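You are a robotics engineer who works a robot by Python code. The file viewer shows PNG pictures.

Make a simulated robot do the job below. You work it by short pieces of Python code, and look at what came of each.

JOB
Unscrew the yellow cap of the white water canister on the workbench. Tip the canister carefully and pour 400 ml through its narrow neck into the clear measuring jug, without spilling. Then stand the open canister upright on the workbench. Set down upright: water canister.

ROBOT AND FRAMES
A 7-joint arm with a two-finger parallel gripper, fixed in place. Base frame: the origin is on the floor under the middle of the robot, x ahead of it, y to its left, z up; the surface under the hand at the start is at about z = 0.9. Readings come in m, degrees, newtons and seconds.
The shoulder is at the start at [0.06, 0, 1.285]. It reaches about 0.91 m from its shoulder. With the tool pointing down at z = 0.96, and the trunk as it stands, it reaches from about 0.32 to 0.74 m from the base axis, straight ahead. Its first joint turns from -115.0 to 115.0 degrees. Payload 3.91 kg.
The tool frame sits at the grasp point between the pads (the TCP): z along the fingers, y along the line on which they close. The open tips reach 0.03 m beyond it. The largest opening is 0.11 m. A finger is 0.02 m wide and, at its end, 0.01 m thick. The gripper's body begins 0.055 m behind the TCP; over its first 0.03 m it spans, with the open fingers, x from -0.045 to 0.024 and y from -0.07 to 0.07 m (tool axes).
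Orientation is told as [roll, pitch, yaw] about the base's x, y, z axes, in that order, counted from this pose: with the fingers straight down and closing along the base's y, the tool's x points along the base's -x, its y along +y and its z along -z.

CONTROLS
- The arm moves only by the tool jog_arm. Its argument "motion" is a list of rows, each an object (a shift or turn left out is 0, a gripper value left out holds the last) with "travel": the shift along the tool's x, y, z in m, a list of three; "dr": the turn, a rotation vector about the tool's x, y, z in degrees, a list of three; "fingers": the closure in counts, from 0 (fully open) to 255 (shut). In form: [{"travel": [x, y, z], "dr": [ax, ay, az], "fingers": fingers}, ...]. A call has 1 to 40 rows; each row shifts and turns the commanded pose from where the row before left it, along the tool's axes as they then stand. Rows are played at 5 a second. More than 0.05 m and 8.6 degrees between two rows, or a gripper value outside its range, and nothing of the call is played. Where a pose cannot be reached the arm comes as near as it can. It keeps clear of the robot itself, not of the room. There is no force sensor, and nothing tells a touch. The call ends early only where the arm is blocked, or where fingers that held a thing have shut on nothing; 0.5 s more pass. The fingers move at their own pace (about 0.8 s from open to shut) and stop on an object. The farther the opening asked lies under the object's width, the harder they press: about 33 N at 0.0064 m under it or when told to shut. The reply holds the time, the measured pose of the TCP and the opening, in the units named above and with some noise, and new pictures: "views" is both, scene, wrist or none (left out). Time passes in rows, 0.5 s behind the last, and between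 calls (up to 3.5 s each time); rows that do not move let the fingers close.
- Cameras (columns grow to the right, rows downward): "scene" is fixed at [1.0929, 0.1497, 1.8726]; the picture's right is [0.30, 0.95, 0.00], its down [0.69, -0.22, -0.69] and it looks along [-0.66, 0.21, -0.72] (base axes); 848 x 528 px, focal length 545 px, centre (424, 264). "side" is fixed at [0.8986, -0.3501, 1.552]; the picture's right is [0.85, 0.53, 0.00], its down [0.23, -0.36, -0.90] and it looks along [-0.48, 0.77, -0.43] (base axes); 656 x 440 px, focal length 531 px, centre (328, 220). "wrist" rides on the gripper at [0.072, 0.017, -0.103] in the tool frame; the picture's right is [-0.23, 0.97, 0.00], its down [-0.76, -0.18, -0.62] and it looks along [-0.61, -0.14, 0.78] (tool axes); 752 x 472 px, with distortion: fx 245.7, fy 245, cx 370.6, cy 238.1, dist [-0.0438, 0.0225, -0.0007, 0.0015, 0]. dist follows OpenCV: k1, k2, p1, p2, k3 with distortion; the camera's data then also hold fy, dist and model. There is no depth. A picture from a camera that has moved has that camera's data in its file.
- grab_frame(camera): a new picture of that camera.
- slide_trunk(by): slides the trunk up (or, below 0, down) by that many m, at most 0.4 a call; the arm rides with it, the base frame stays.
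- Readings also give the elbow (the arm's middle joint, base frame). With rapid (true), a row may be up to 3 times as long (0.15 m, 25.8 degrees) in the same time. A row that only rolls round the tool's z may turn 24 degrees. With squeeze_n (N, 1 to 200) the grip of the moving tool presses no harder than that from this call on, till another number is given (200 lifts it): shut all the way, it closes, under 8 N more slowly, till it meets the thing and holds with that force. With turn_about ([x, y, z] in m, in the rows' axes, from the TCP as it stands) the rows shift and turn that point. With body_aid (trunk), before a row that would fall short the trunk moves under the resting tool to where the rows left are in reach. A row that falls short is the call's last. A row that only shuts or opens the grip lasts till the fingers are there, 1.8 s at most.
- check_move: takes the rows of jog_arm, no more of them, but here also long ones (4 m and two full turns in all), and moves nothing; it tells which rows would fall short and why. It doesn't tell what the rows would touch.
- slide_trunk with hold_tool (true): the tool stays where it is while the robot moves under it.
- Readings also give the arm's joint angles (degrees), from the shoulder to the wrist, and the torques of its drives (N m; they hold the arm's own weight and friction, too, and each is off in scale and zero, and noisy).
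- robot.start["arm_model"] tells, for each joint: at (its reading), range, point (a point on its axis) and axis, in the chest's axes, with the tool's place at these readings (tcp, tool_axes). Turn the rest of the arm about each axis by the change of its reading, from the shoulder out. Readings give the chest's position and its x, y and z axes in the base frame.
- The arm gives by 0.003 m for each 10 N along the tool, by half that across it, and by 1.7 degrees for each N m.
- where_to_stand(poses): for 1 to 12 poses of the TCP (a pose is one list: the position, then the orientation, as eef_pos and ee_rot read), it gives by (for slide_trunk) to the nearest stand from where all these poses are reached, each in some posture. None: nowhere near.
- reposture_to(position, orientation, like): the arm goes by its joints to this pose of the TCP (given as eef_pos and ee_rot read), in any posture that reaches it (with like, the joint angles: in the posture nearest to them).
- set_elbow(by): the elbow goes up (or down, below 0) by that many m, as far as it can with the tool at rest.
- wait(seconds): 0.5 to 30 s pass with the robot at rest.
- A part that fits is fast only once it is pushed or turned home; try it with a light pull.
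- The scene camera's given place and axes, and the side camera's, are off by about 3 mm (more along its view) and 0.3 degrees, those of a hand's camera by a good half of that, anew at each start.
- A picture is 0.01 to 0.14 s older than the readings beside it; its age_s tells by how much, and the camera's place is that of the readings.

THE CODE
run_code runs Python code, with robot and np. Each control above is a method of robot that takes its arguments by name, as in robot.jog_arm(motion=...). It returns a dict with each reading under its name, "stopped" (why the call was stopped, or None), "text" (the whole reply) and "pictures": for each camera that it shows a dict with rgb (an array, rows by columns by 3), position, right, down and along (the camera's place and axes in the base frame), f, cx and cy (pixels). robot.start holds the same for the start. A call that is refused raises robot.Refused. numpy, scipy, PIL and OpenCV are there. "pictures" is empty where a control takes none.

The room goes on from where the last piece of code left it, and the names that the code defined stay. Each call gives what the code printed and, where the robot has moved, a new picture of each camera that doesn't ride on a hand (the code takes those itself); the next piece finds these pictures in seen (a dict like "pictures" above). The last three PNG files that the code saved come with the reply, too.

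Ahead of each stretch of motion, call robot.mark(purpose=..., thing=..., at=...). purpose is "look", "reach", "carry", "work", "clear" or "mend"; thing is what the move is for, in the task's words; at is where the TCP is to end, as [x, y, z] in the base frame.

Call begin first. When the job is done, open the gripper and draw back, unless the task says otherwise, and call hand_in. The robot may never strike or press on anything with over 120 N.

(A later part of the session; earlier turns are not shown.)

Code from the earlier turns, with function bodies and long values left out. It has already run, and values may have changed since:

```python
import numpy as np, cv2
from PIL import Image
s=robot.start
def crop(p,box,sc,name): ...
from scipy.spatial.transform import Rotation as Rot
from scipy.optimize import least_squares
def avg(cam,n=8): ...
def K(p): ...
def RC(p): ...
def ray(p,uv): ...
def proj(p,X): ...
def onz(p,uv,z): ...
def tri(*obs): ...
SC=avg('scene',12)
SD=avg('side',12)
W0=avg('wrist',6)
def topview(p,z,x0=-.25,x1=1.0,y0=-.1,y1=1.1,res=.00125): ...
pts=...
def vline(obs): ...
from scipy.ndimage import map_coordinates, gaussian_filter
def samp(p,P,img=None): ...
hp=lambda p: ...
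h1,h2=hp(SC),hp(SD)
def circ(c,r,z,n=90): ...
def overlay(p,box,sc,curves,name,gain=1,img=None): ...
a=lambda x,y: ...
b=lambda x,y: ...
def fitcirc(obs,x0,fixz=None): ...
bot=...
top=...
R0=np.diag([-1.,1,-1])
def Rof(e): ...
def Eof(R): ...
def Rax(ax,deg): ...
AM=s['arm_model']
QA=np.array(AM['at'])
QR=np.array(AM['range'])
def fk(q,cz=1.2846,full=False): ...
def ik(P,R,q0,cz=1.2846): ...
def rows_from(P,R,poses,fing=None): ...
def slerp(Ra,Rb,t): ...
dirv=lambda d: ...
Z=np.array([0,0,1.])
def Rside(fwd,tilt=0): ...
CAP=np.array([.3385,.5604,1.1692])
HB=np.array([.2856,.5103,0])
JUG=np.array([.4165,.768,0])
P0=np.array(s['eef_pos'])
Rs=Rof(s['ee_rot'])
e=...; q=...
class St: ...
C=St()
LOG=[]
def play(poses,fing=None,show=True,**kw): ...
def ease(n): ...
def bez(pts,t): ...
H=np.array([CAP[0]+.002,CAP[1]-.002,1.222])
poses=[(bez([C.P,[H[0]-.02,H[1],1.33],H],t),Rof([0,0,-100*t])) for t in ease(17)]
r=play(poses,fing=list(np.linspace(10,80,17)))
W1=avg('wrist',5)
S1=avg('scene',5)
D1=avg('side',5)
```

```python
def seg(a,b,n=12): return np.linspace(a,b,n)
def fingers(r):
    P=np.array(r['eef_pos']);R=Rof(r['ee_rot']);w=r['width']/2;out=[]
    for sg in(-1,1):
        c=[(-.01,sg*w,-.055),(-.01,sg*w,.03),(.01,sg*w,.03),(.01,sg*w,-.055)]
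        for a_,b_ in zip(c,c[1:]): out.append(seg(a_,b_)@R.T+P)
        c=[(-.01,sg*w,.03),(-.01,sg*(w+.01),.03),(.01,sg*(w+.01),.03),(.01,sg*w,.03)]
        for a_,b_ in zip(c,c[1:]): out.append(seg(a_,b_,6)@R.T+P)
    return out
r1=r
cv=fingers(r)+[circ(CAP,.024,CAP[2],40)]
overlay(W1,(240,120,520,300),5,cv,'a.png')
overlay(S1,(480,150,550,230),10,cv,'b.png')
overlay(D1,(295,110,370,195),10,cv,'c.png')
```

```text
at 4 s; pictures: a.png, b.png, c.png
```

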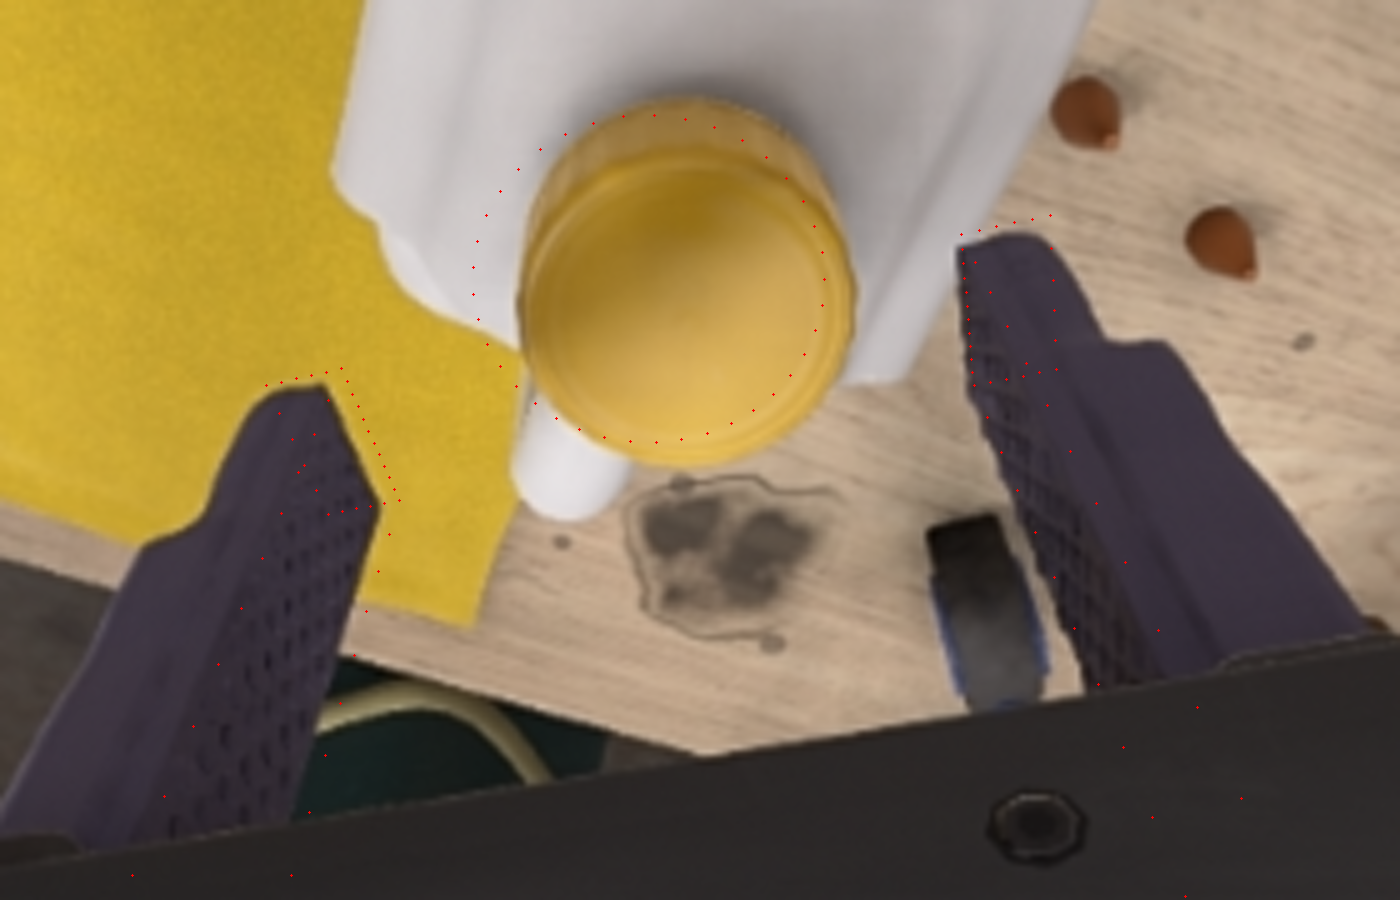

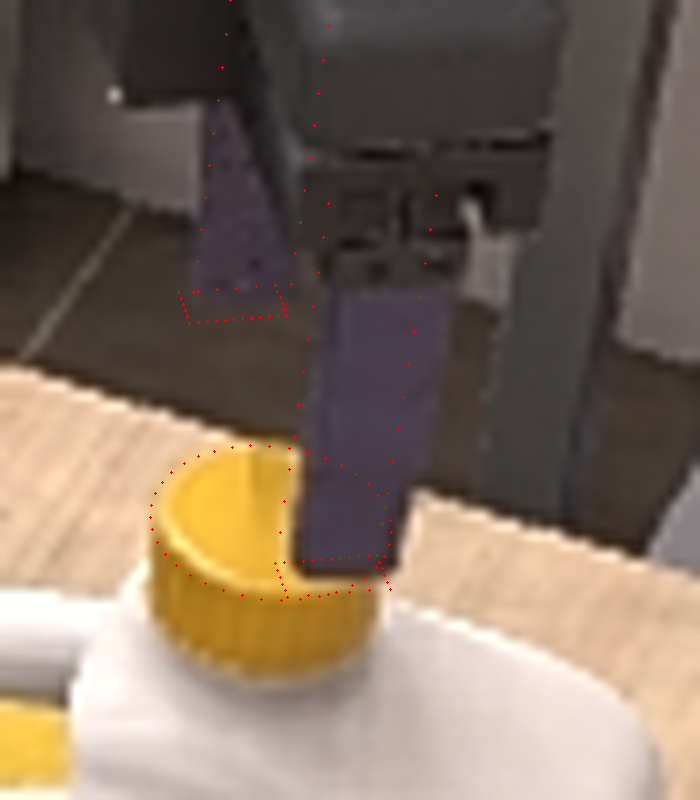

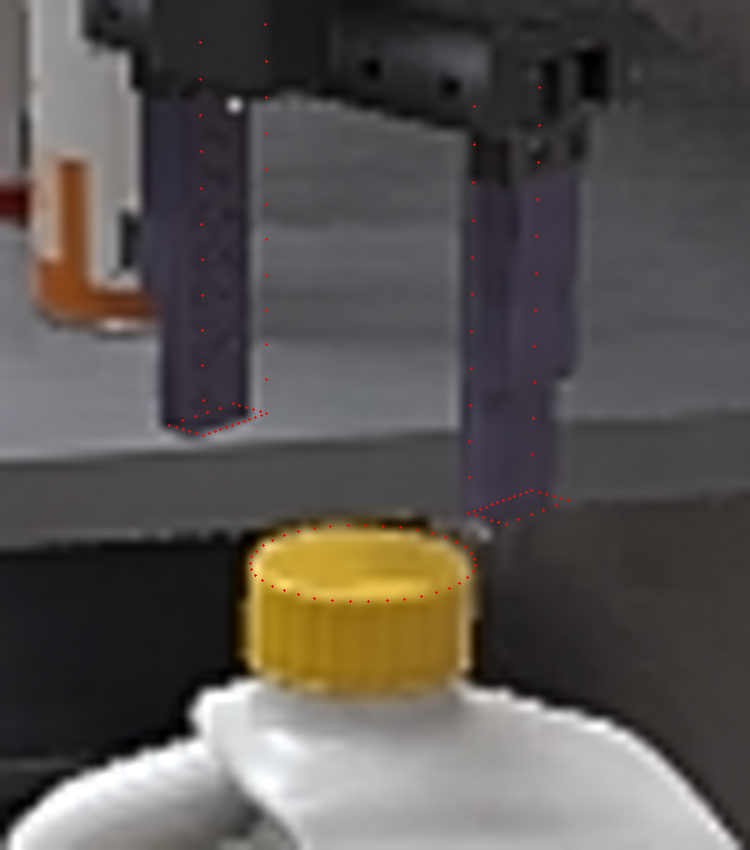

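```python
OFF={'scene':(1.4,-1.3),'side':(-1.4,.2),'wrist':(-2,2)}
def cor(p):
    cam='wrist' if 'dist' in p else('scene' if p['cx']>400 else 'side')
    q=dict(p);q['cx']=p['cx']+OFF[cam][0];q['cy']=p['cy']+OFF[cam][1];return q
sc,sd,w1=cor(SC),cor(SD),cor(W1)
a=lambda x,y:np.array((445+x/8,185+y/8))
b=lambda x,y:np.array((280+x/8,155+y/8))
w=lambda x,y:np.array((240+x/5,120+y/5))
print(tri((sc,a(497,138)),(sd,b(410,90))))
print(tri((sc,a(497,138)),(sd,b(410,90)),(w1,w(688,310))))
for k,(u,v) in pts.items(): print(k,tri((sc,u),(sd,v)))
print(vline([(sc,a(199,440)),(sc,a(212,310)),(sd,b(149,580)),(sd,b(149,400))]))
print('cone',tri((sc,(430+202/5,180+740/5)),(sd,(270+466/6,150+892/6)),(w1,w(1112,143))))
print('cap ring',fitcirc([(w1,w(*q)) for q in [(519,305),(560,198),(688,146),(810,195),(857,295),(815,410),(695,466),(570,422)]],[.34,.56,1.17,.024],fixz=1.168))
print('cap height px',(697-603)/10, (697-603)/10/530.6*1.13/.93)
# top view of the shoulder outline from wrist
def rect(p,z,x0,x1,y0,y1,res):
    X,Y=np.meshgrid(np.arange(x0,x1,res),np.arange(y1,y0,-res));P=np.stack([X.ravel(),Y.ravel(),np.full(X.size,z)],1)
    uv=(proj(p,P)-.5).astype(np.float32).reshape(X.shape+(2,));return cv2.remap(p['rgb'],uv[...,0],uv[...,1],cv2.INTER_CUBIC)
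Image.fromarray(rect(w1,1.105,.22,.47,.44,.69,.00025)).save('a.png')
```

```text
(array([0.3459, 0.5538, 1.1732]), [array([-0.,  0.]), array([-0., -0.])])
(array([0.3441, 0.5564, 1.1712]), [array([ 0.7, -0. ]), array([-0.1,  0.3]), array([-0.1,  1.8])])
cap (array([0.3459, 0.5538, 1.1732]), [array([-0.,  0.]), array([-0., -0.])])
labTL (array([0.3362, 0.4662, 1.0027]), [array([-0.1, -0.2]), array([0.1, 0.1])])
labTR (array([0.4251, 0.5646, 0.9976]), [array([-0.1, -0.1]), array([0.1, 0.1])])
labBR (array([0.4221, 0.5665, 0.9138]), [array([-0.1, -0.1]), array([0.1, 0. ])])
labBL (array([0.3365, 0.4644, 0.9205]), [array([-0.4, -1. ]), array([0.8, 0.8])])
notch (array([0.3691, 0.4959, 1.0456]), [array([-0.1, -0.3]), array([0.3, 0.2])])
barcode (array([0.383 , 0.5117, 0.9379]), [array([-0.1, -0.2]), array([0.2, 0.1])])
title (array([0.3831, 0.5132, 0.9953]), [array([-0.1, -0.2]), array([0.1, 0.1])])
handlebase (array([0.2939, 0.5032, 1.0295]), [array([-0.1, -0.1]), array([0.1, 0. ])])
(array([0.2943, 0.5034]), array([-0.0003,  0.0003, -0.0006,  0.0006]))
cone (array([0.4513, 0.4516, 0.9356]), [array([ 0.1, -0.1]), array([0.8, 0.1]), array([-0.8,  0.9])])
cap ring (array([0.3435, 0.555 , 1.1687, 0.0238]), array([-0.4,  0.4,  0.2, -0.2, -0.3,  0.1,  0.4, -0.2]))
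cap height px 9.4 0.02152564149329831
at 4 s; pictures: a.png
```

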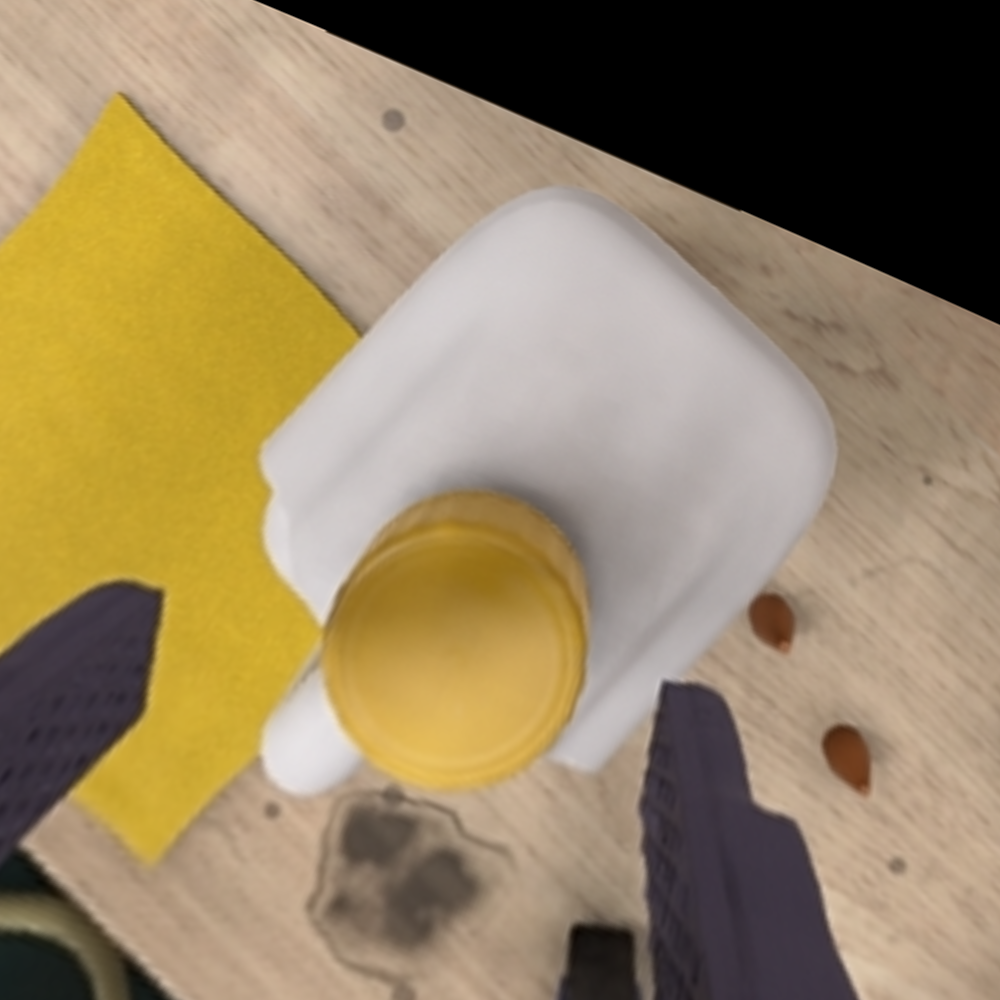

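```python
CAP=np.array([.3442,.5555,1.171])
G=np.array([CAP[0]+.0004,CAP[1]-.0005,1.182])
robot.mark(purpose='reach',thing='yellow cap',at=G.tolist())
P=C.P.copy()
poses=[(bez([P,[G[0],G[1],1.21],G],t),Rof([0,0,-100-10*t])) for t in ease(5)]
r=play(poses+[poses[-1]],fing=[80]*5+[255])
W2=avg('wrist',5);S2=avg('scene',5);D2=avg('side',5)
cv=fingers(r)+[circ(CAP,.024,CAP[2],40)]
overlay(cor(W2),(200,0,560,320),3,cv,'a.png')
overlay(cor(D2),(295,120,370,205),10,cv,'c.png')
```

```text
t: 6.3
eef_pos: [0.3434, 0.5559, 1.1815]
ee_rot: [-0.2, -0.2, -110.2]
width: 0.0465
joint angles: [-71.3, 53.1, -17.6, 64.7, 15.7, 64.6, 163.7]
joint torques: [0.46, -15.01, -1.47, -9.8, -0.09, -0.15, -0.06]
elbow: [0.1763, 0.3104, 1.4883]
joints allow a turn about the tool's z of: [20.0, -360.0]
trunk travel left (down, up): [-0.87, 0.12]
chest position: [0.0002, -0.0003, 1.2845]
chest axes: [[1.0, 0.0002, -0.0001], [-0.0002, 1.0, -0.0001], [0.0001, 0.0001, 1.0]]
cmd [0.3446 0.555  1.182 ] [   0.    0. -110.] err mm [-1.2  0.9 -0.5] [ 0.2 -0.2  0.2]
at 6 s; pictures: scene, side, a.png, c.png
```

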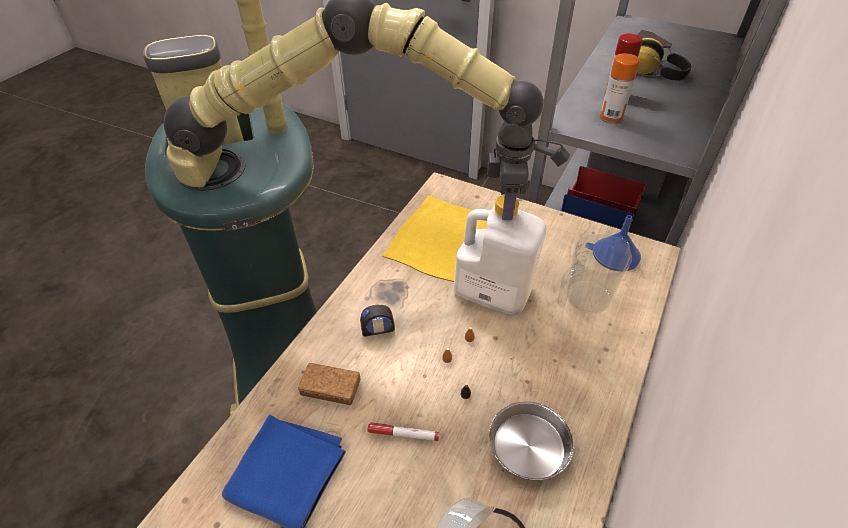

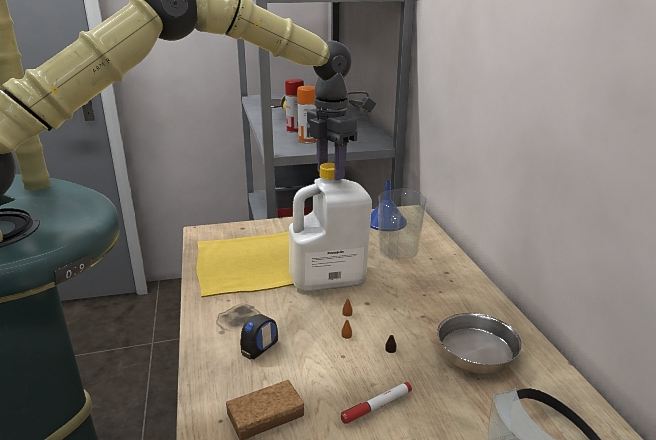

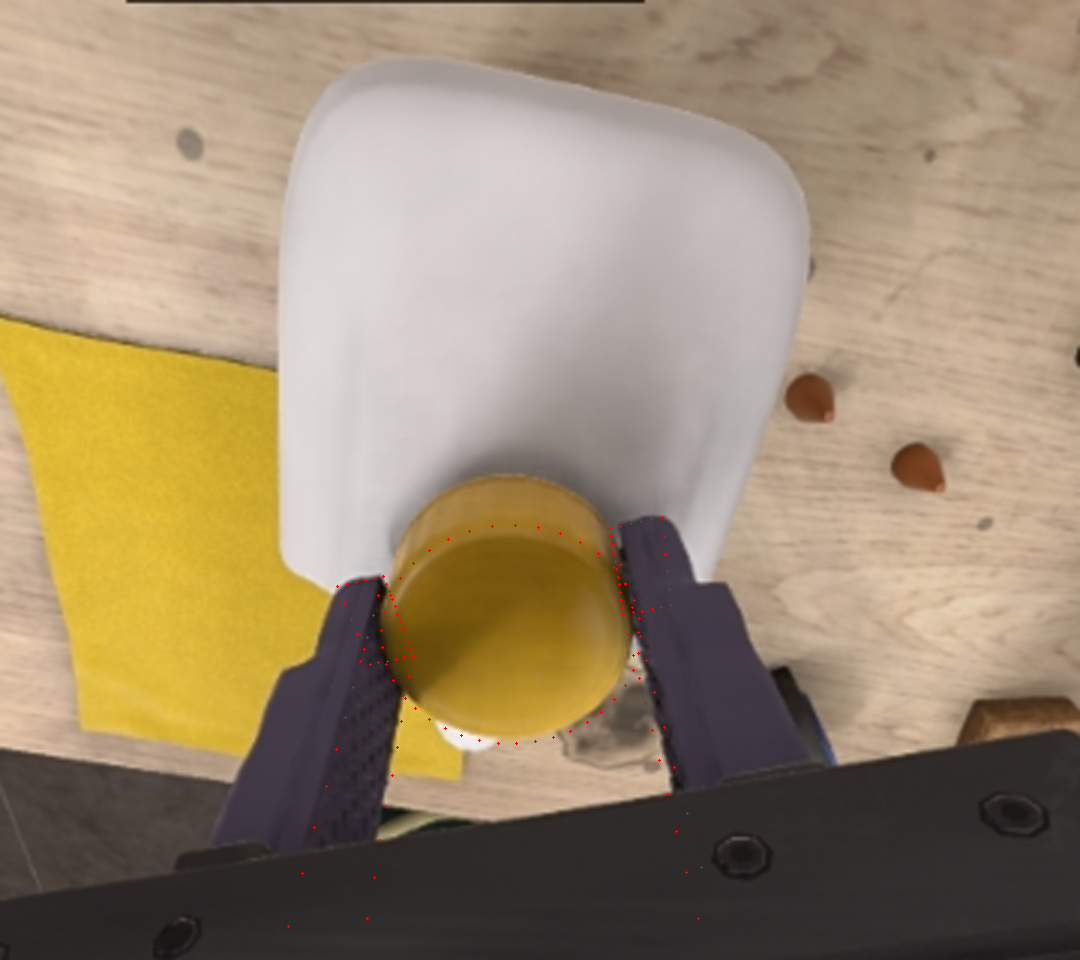

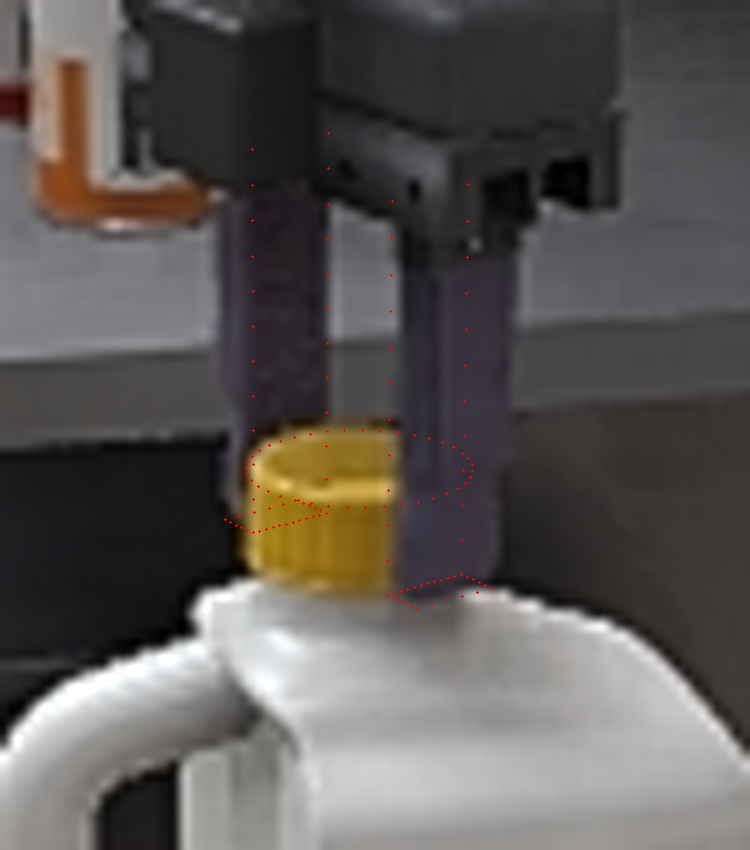

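```python
robot.mark(purpose='work',thing='yellow cap',at=G.tolist())
poses=[(G-Z*.003,Rof([0,0,-110])),(G-Z*.005,Rof([0,0,-109]))]+[(G-Z*.005,Rof([0,0,y])) for y in (-106,-102,-98,-94)]
r=play(poses)
W3=avg('wrist',5);S3=avg('scene',5);D3=avg('side',5)
Image.fromarray(np.hstack([rect(cor(p),1.105,.24,.46,.46,.68,.0003) for p in(W2,W3)])).save('a.png')
```

```text
t: 7.9
eef_pos: [0.3434, 0.5541, 1.1817]
ee_rot: [-0.4, 0.5, -94.4]
width: 0.0465
joint angles: [-69.6, 52.4, -14.0, 65.4, 12.9, 63.2, 149.6]
joint torques: [0.91, -10.66, -1.28, -5.07, -0.69, 0.18, -0.43]
elbow: [0.1825, 0.3074, 1.4948]
joints allow a turn about the tool's z of: [40.0, -360.0]
trunk travel left (down, up): [-0.87, 0.12]
chest position: [0.0003, -0.0001, 1.2861]
chest axes: [[1.0, 0.0002, 0.0004], [-0.0002, 1.0, 0.0005], [-0.0004, -0.0005, 1.0]]
cmd [0.3446 0.555  1.177 ] [  0.   0. -94.] err mm [-1.2 -0.9  4.7] [0.4 0.5 0.4]
at 8 s; pictures: scene, side, a.png
```

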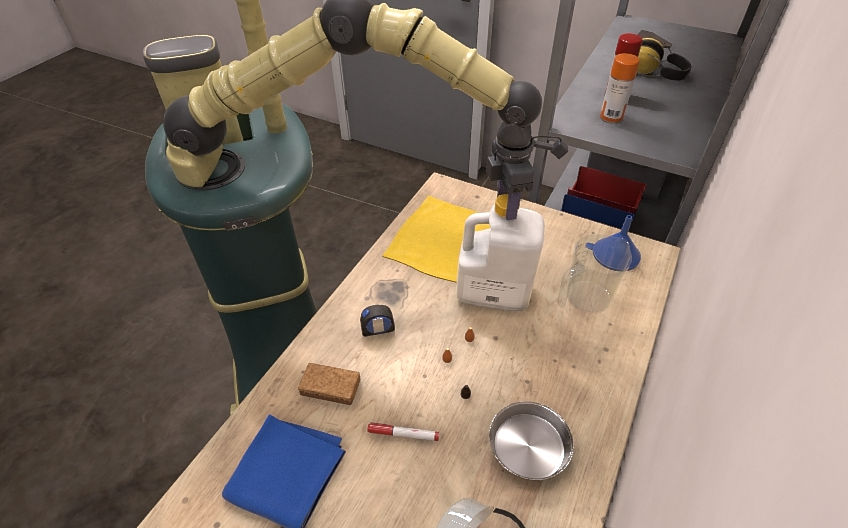

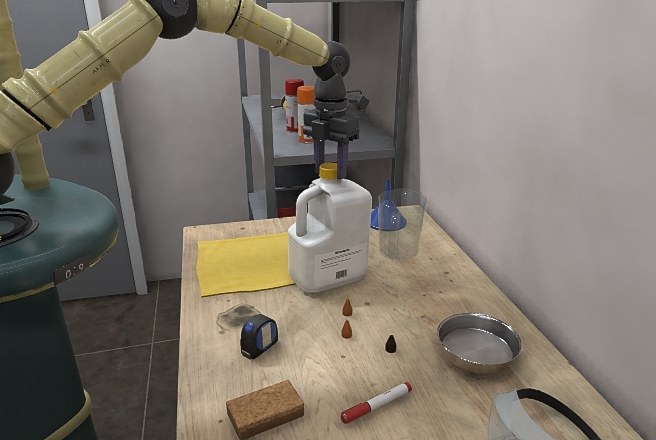

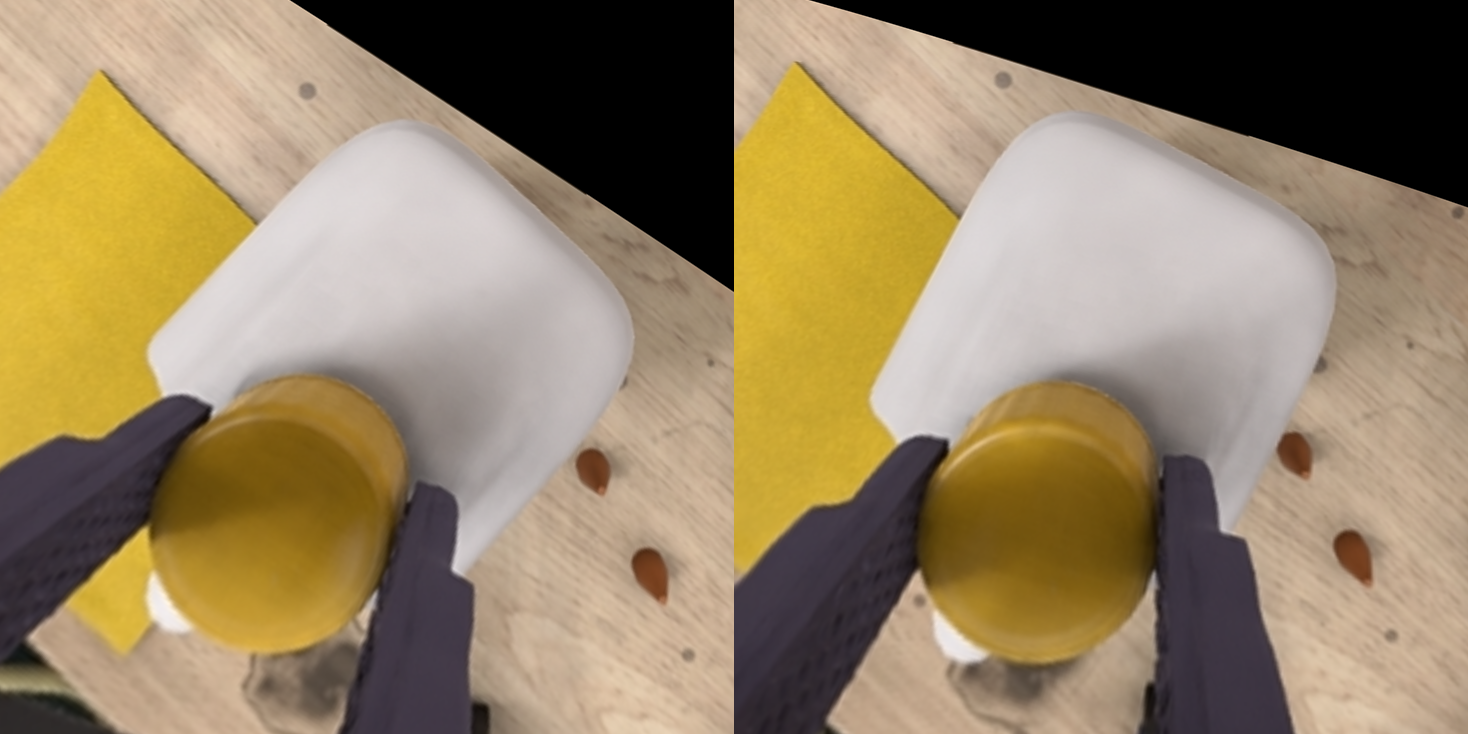

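```python
G2=G+np.array([.0005,.0015,0])
poses=[(G2-Z*.008,Rof([0.2,-.4,-94])),(G2-Z*.011,Rof([0.4,-.8,-94])),(G2-Z*.012,Rof([0.4,-.9,-94]))]+[(G2-Z*.012,Rof([0.4,-.9,y])) for y in (-92,-89,-86)]
r=play(poses)
W4=avg('wrist',5);S4=avg('scene',5);D4=avg('side',5)
Image.fromarray(np.hstack([overlay(p,(260,0,500,300),3,[],None) for p in(W3,W4)])).save('a.png')
overlay(cor(D4),(295,120,370,205),10,[],'c.png')
```

```text
t: 9.4
eef_pos: [0.3454, 0.5563, 1.1824]
ee_rot: [0.2, 0.1, -86.8]
width: 0.0465
joint angles: [-69.0, 53.1, -12.6, 63.9, 11.0, 64.0, 143.3]
joint torques: [-0.74, -5.29, -0.7, -1.11, -0.51, 0.29, -0.51]
elbow: [0.1897, 0.3066, 1.4885]
joints allow a turn about the tool's z of: [50.0, -350.0]
trunk travel left (down, up): [-0.87, 0.12]
chest position: [-0.0013, -0.0022, 1.285]
chest axes: [[1.0, 0.0002, 0.0007], [-0.0002, 1.0, 0.0015], [-0.0007, -0.0015, 1.0]]
cmd [0.3451 0.5565 1.17  ] [  0.4  -0.9 -86. ] err mm [ 0.3 -0.2 12.4] [0.2 1.  0.8]
at 9 s; pictures: scene, side, a.png, c.png
```

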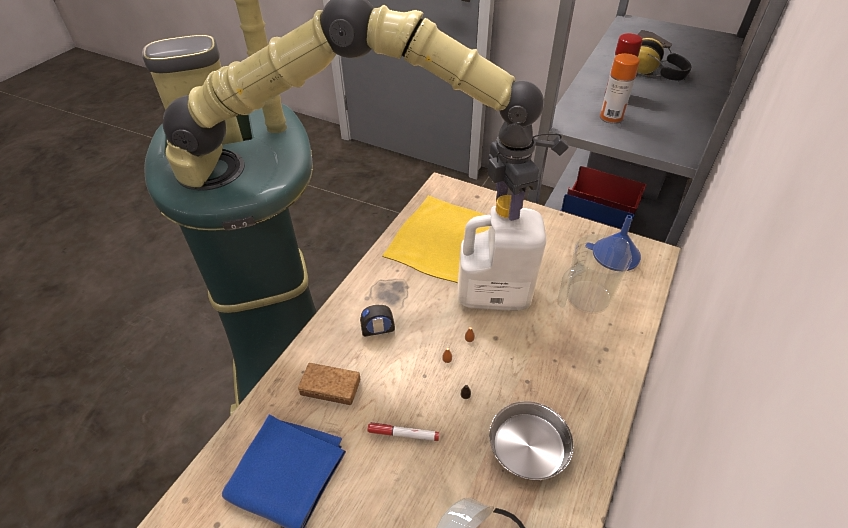

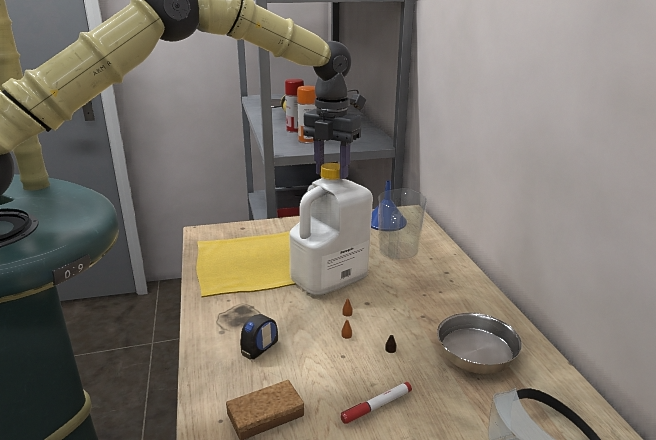

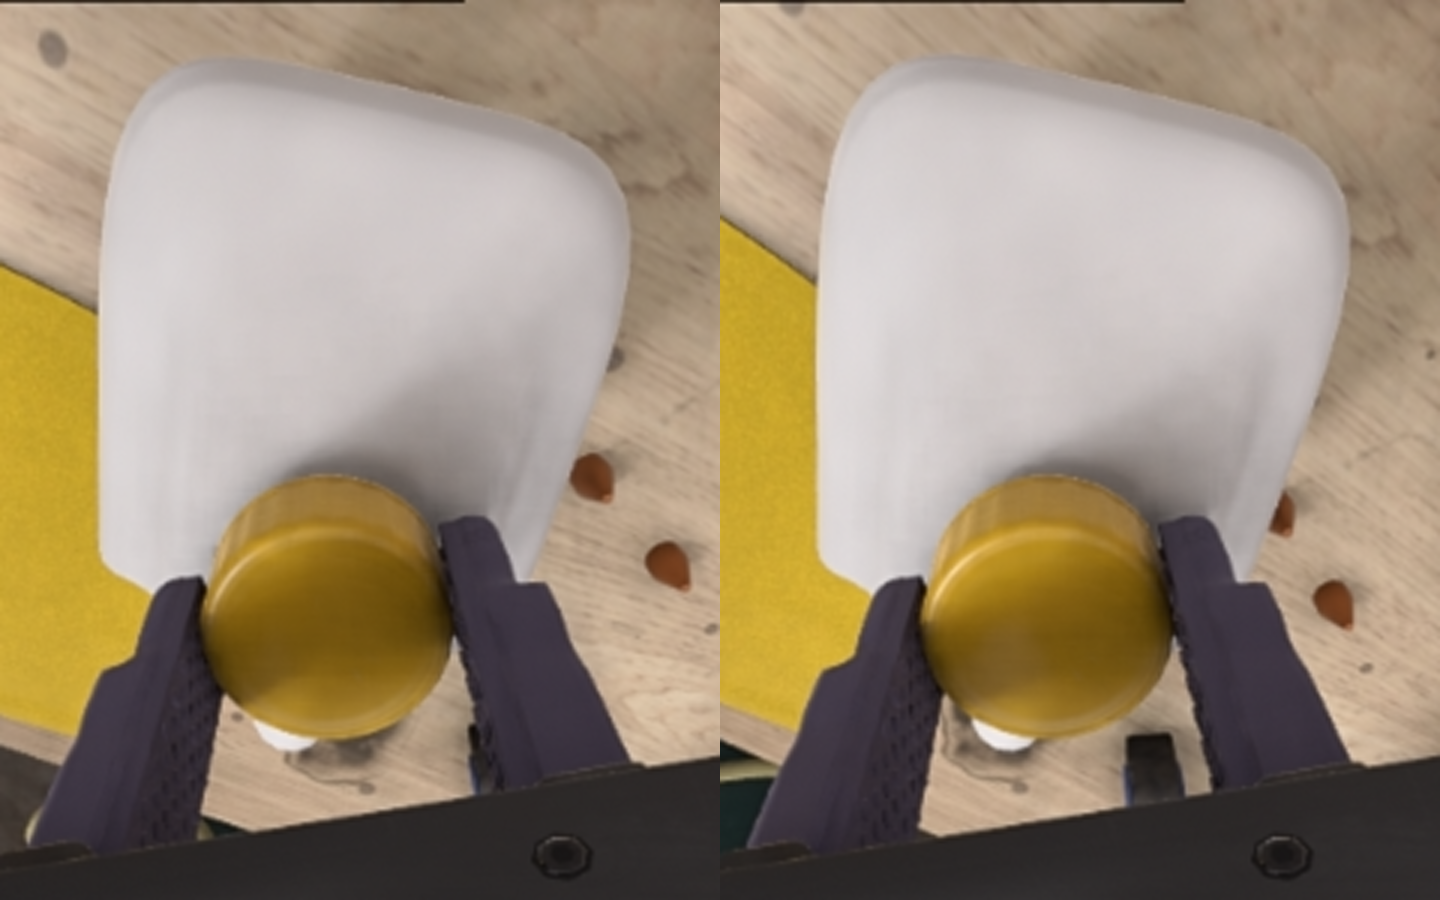

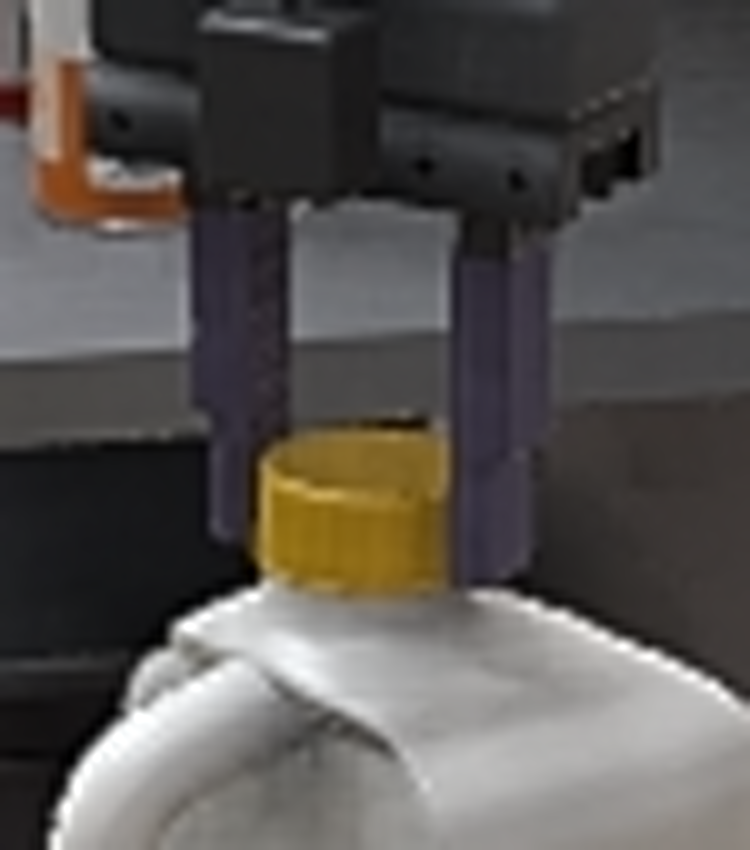

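```python
ps=[robot.grab_frame(camera='wrist') for _ in range(6)]
print(ps[0]['text'],ps[0]['taken'])
print(np.array([p['pictures']['wrist']['position'] for p in ps]))
for n,W in (('W3',W3),('W4',W4)):
    Rr=RC(W).T@RC(W2);cap=Rr@(CAP-W2['position'])+W['position'];base=Rr@(CAP-Z*.277-W2['position'])+W['position']
    print(n,'axis',Rr@Z,'cap',cap,'base',base)
# canister vs gripper in wrist picture
def ecc(A,B,box,mode=cv2.MOTION_EUCLIDEAN,ch=None):
    g=lambda p:(p['f32'].mean(2) if ch is None else ch(p['f32']))[box[1]:box[3],box[0]:box[2]].astype(np.float32)
    cc,M=cv2.findTransformECC(g(A),g(B),np.eye(2,3,dtype=np.float32),mode,(3,200,1e-6),None,3);return round(cc,3),M.ravel().round(3)
ch=lambda f:np.clip((f[...,2]/(f[...,0]+1)-.85)*10,0,1)*(f[...,2]>110)
print(ecc(W2,W3,(280,10,480,150),ch=ch),ecc(W2,W4,(280,10,480,150),ch=ch))
Image.fromarray(np.hstack([overlay(p,(280,160,385,305),5,[],None) for p in(D2,D3,D4)])).save('a.png')
Image.fromarray(np.hstack([overlay(p,(445,185,555,320),5,[],None) for p in(S2,S3,S4)])).save('b.png')
```

```text
taken 
[[0.3566 0.6302 1.2851]
 [0.3566 0.6302 1.2851]
 [0.3566 0.6302 1.2851]
 [0.3566 0.6302 1.2851]
 [0.3566 0.6302 1.2851]
 [0.3566 0.6302 1.2851]]
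W3 axis [-0.0018 -0.0139  0.9998] cap [0.3433 0.5552 1.1698] base [0.3438 0.559  0.8928]
W4 axis [-0.0087 -0.0055  0.9998] cap [0.3454 0.5565 1.1689] base [0.3478 0.558  0.892 ]
(0.99, array([ 1.   , -0.01 ,  1.085,  0.01 ,  1.   , -0.76 ], dtype=float32)) (0.982, array([ 1.   , -0.019,  1.748,  0.019,  1.   , -2.254], dtype=float32))
at 9 s; pictures: a.png, b.png
```

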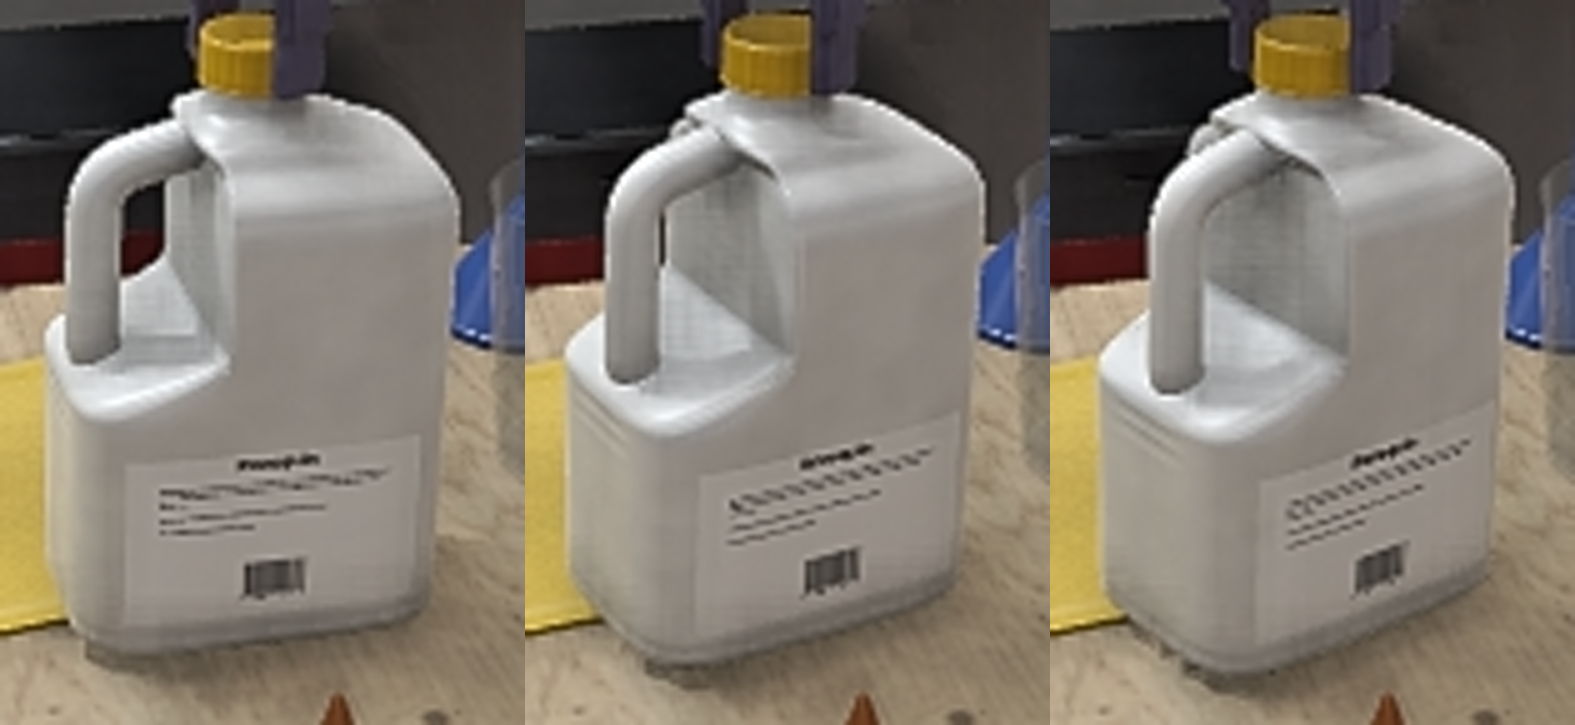

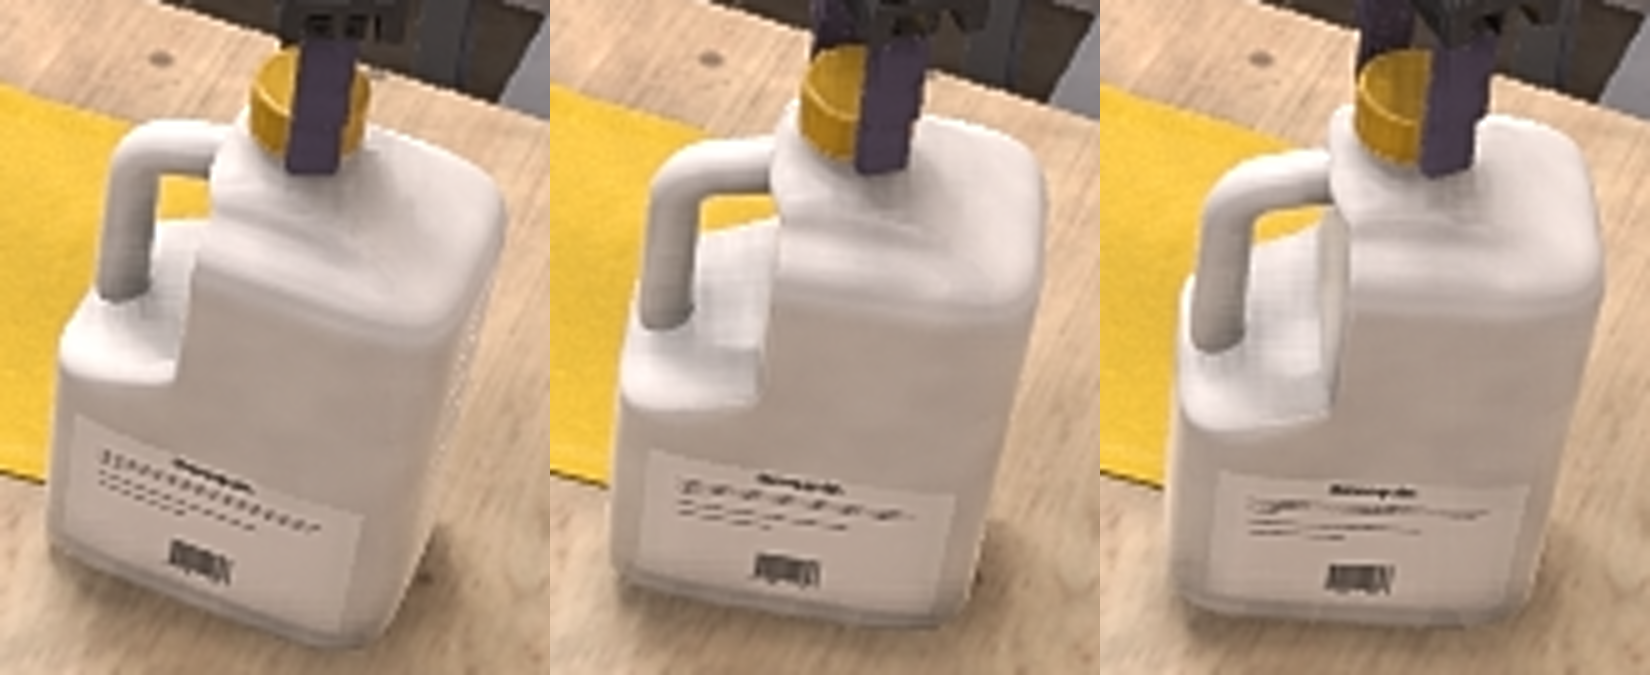

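```python
def hpf(p,s1=.8,s2=3):
    g=np.log(p['f32'].mean(2)+5);return gaussian_filter(g,s1)-gaussian_filter(g,s2)
U,V=np.meshgrid(np.arange(-.055,.055,.002),np.arange(.925,1.01,.002));U=U.ravel();V=V.ravel()
def labpts(fw,hw): return CAP*[1,1,0]+np.outer(U,dirv(fw))+hw*dirv(fw-90)+np.outer(V,Z)
nz=lambda x:(x-x.mean())/x.std()
hs,hd=hpf(SC),hpf(SD)
o=least_squares(lambda x:nz(samp(sc,labpts(*x),hs))-nz(samp(sd,labpts(*x),hd)),[46,.058],x_scale=[1,.001],diff_step=1e-3);print(o.x,o.cost/len(U))
FW0,HW=o.x;LP=labpts(FW0,HW);T1,T2=nz(samp(sc,LP,hs)),nz(samp(sd,LP,hd));LC=np.array([CAP[0],CAP[1],.967])
def track(S,D,yaw):
    a_,b_=hpf(S),hpf(D);S,D=cor(S),cor(D)
    def f(x):
        R=Rot.from_rotvec(np.radians([x[3],x[4],0])).as_matrix()@Rax(Z,x[5]);P=(LP-LC)@R.T+LC+x[:3]/1000
        return np.r_[nz(samp(S,P,a_))-T1,nz(samp(D,P,b_))-T2]
    def jac(x): return np.stack([(f(x+d)-f(x-d))/.4 for d in np.eye(6)*.2],1)
    o=least_squares(f,np.array([0,0,0,0,0,yaw],float),jac=jac);return o.x.round(2),round(o.cost/len(U),3)
for S,D,y in((S2,D2,0),(S3,D3,15),(S4,D4,22)): print(track(S,D,y))
```

```text
[47.2837  0.0584] 0.10091232
(array([-0.01,  0.04, -0.02,  0.  , -0.02, -0.04]), np.float32(0.001))
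(array([-1.31,  2.42, -0.38,  0.32,  0.32, 15.08]), np.float32(0.091))
(array([ 2.26,  3.12, -0.7 ,  0.22, -0.25, 22.74]), np.float32(0.101))
at 9 s; pictures: none, as the robot has not moved
```

```python
ZT=.894
def foot(c,fw,z,a=.085,b=.058,rr=.025,n=8):
    out=[]
    for k,(sx,sy) in enumerate([(1,1),(-1,1),(-1,-1),(1,-1)]):
        for t in np.linspace(0,90,n)+90*k: out.append([sx*(a-rr)+rr*np.cos(np.radians(t)),sy*(b-rr)+rr*np.sin(np.radians(t))])
    out=np.array(out);return np.array([c[0],c[1],z])+np.outer(out[:,0],dirv(fw))+np.outer(out[:,1],dirv(fw+90))
ims=[]
for p in (W0,W1,S4,D4):
    im=rect(cor(p),ZT,.05,.5,.3,.75,.00075).copy()
    for fw,col in((47.3,(255,0,0)),(27,(0,0,255)),(70,(0,160,0))):
        F=foot(CAP,fw,ZT);cv2.polylines(im,[np.int32(np.stack([(F[:,0]-.05)/.00075,(.75-F[:,1])/.00075],1))],True,col)
    ims.append(im[:600,:600])
Image.fromarray(np.vstack([np.hstack(ims[:2]),np.hstack(ims[2:])])).save('a.png')
```

```text
at 9 s; pictures: a.png
```

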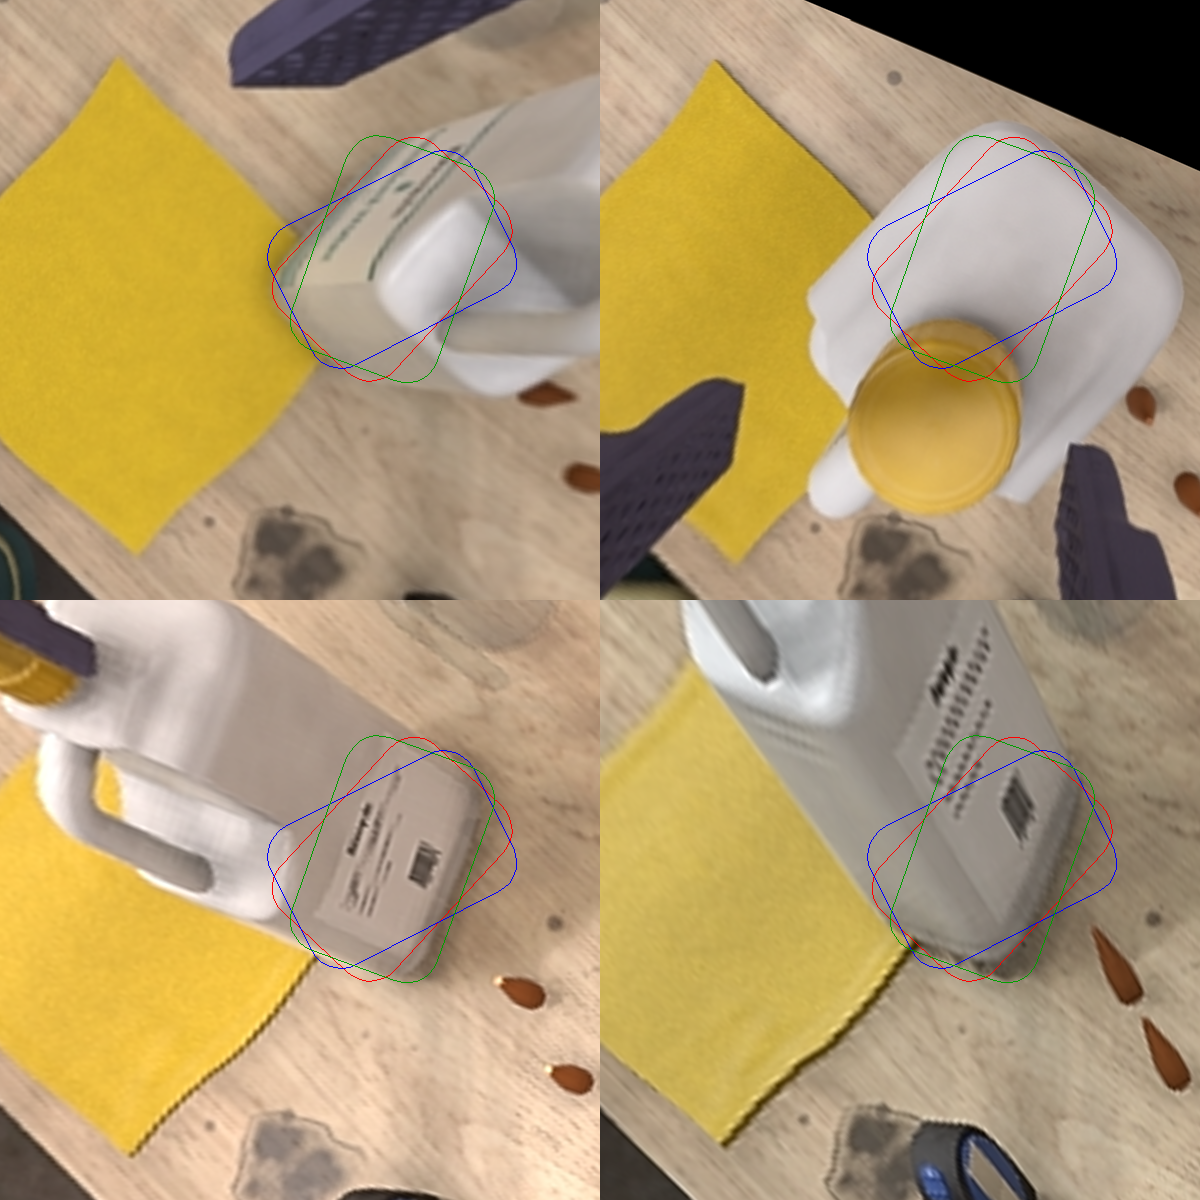

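```python
ims=[]
x0,y1,res=.1,.7,.00075
for p in (W0,W1,S4,D4):
    im=rect(cor(p),ZT,x0,x0+.525,y1-.525,y1,res).copy()
    for fw,col in((47.3,(255,0,0)),(27,(0,0,255)),(70,(0,160,0))):
        F=foot((.315,.395),fw,ZT);cv2.polylines(im,[np.int32(np.stack([(F[:,0]-x0)/res,(y1-F[:,1])/res],1))],True,col)
    ims.append(im[:700,:700])
Image.fromarray(np.vstack([np.hstack(ims[:2]),np.hstack(ims[2:])])).save('a.png')
Image.fromarray(np.hstack([overlay(p,(180,215,380,310),4,[],None) for p in(SD,D4)])).save('b.png')
print('tape top',tri((sc,(378,308)),(sd,(258,317))))
print('jug handle',tri((sc,(550+203/9,210+545/9)),(sd,(360+35,170+48.5))),tri((sc,(550+105/9,210+860/9)),(sd,(360+32.5,170+86))))
print('cloth moved',ecc(SC,S4,(380,190,450,285)))
```

```text
tape top (array([0.3605, 0.2727, 0.9639]), [array([-0.2, -0.6]), array([0.5, 0.5])])
jug handle (array([0.4402, 0.6812, 1.026 ]), [array([0.4, 1.3]), array([-0.9, -0.9])]) (array([0.4491, 0.6685, 0.9312]), [array([-0.3, -0.7]), array([0.5, 0.5])])
cloth moved (0.986, array([ 1.   ,  0.004, -0.191, -0.004,  1.   ,  0.166], dtype=float32))
at 9 s; pictures: a.png, b.png
```

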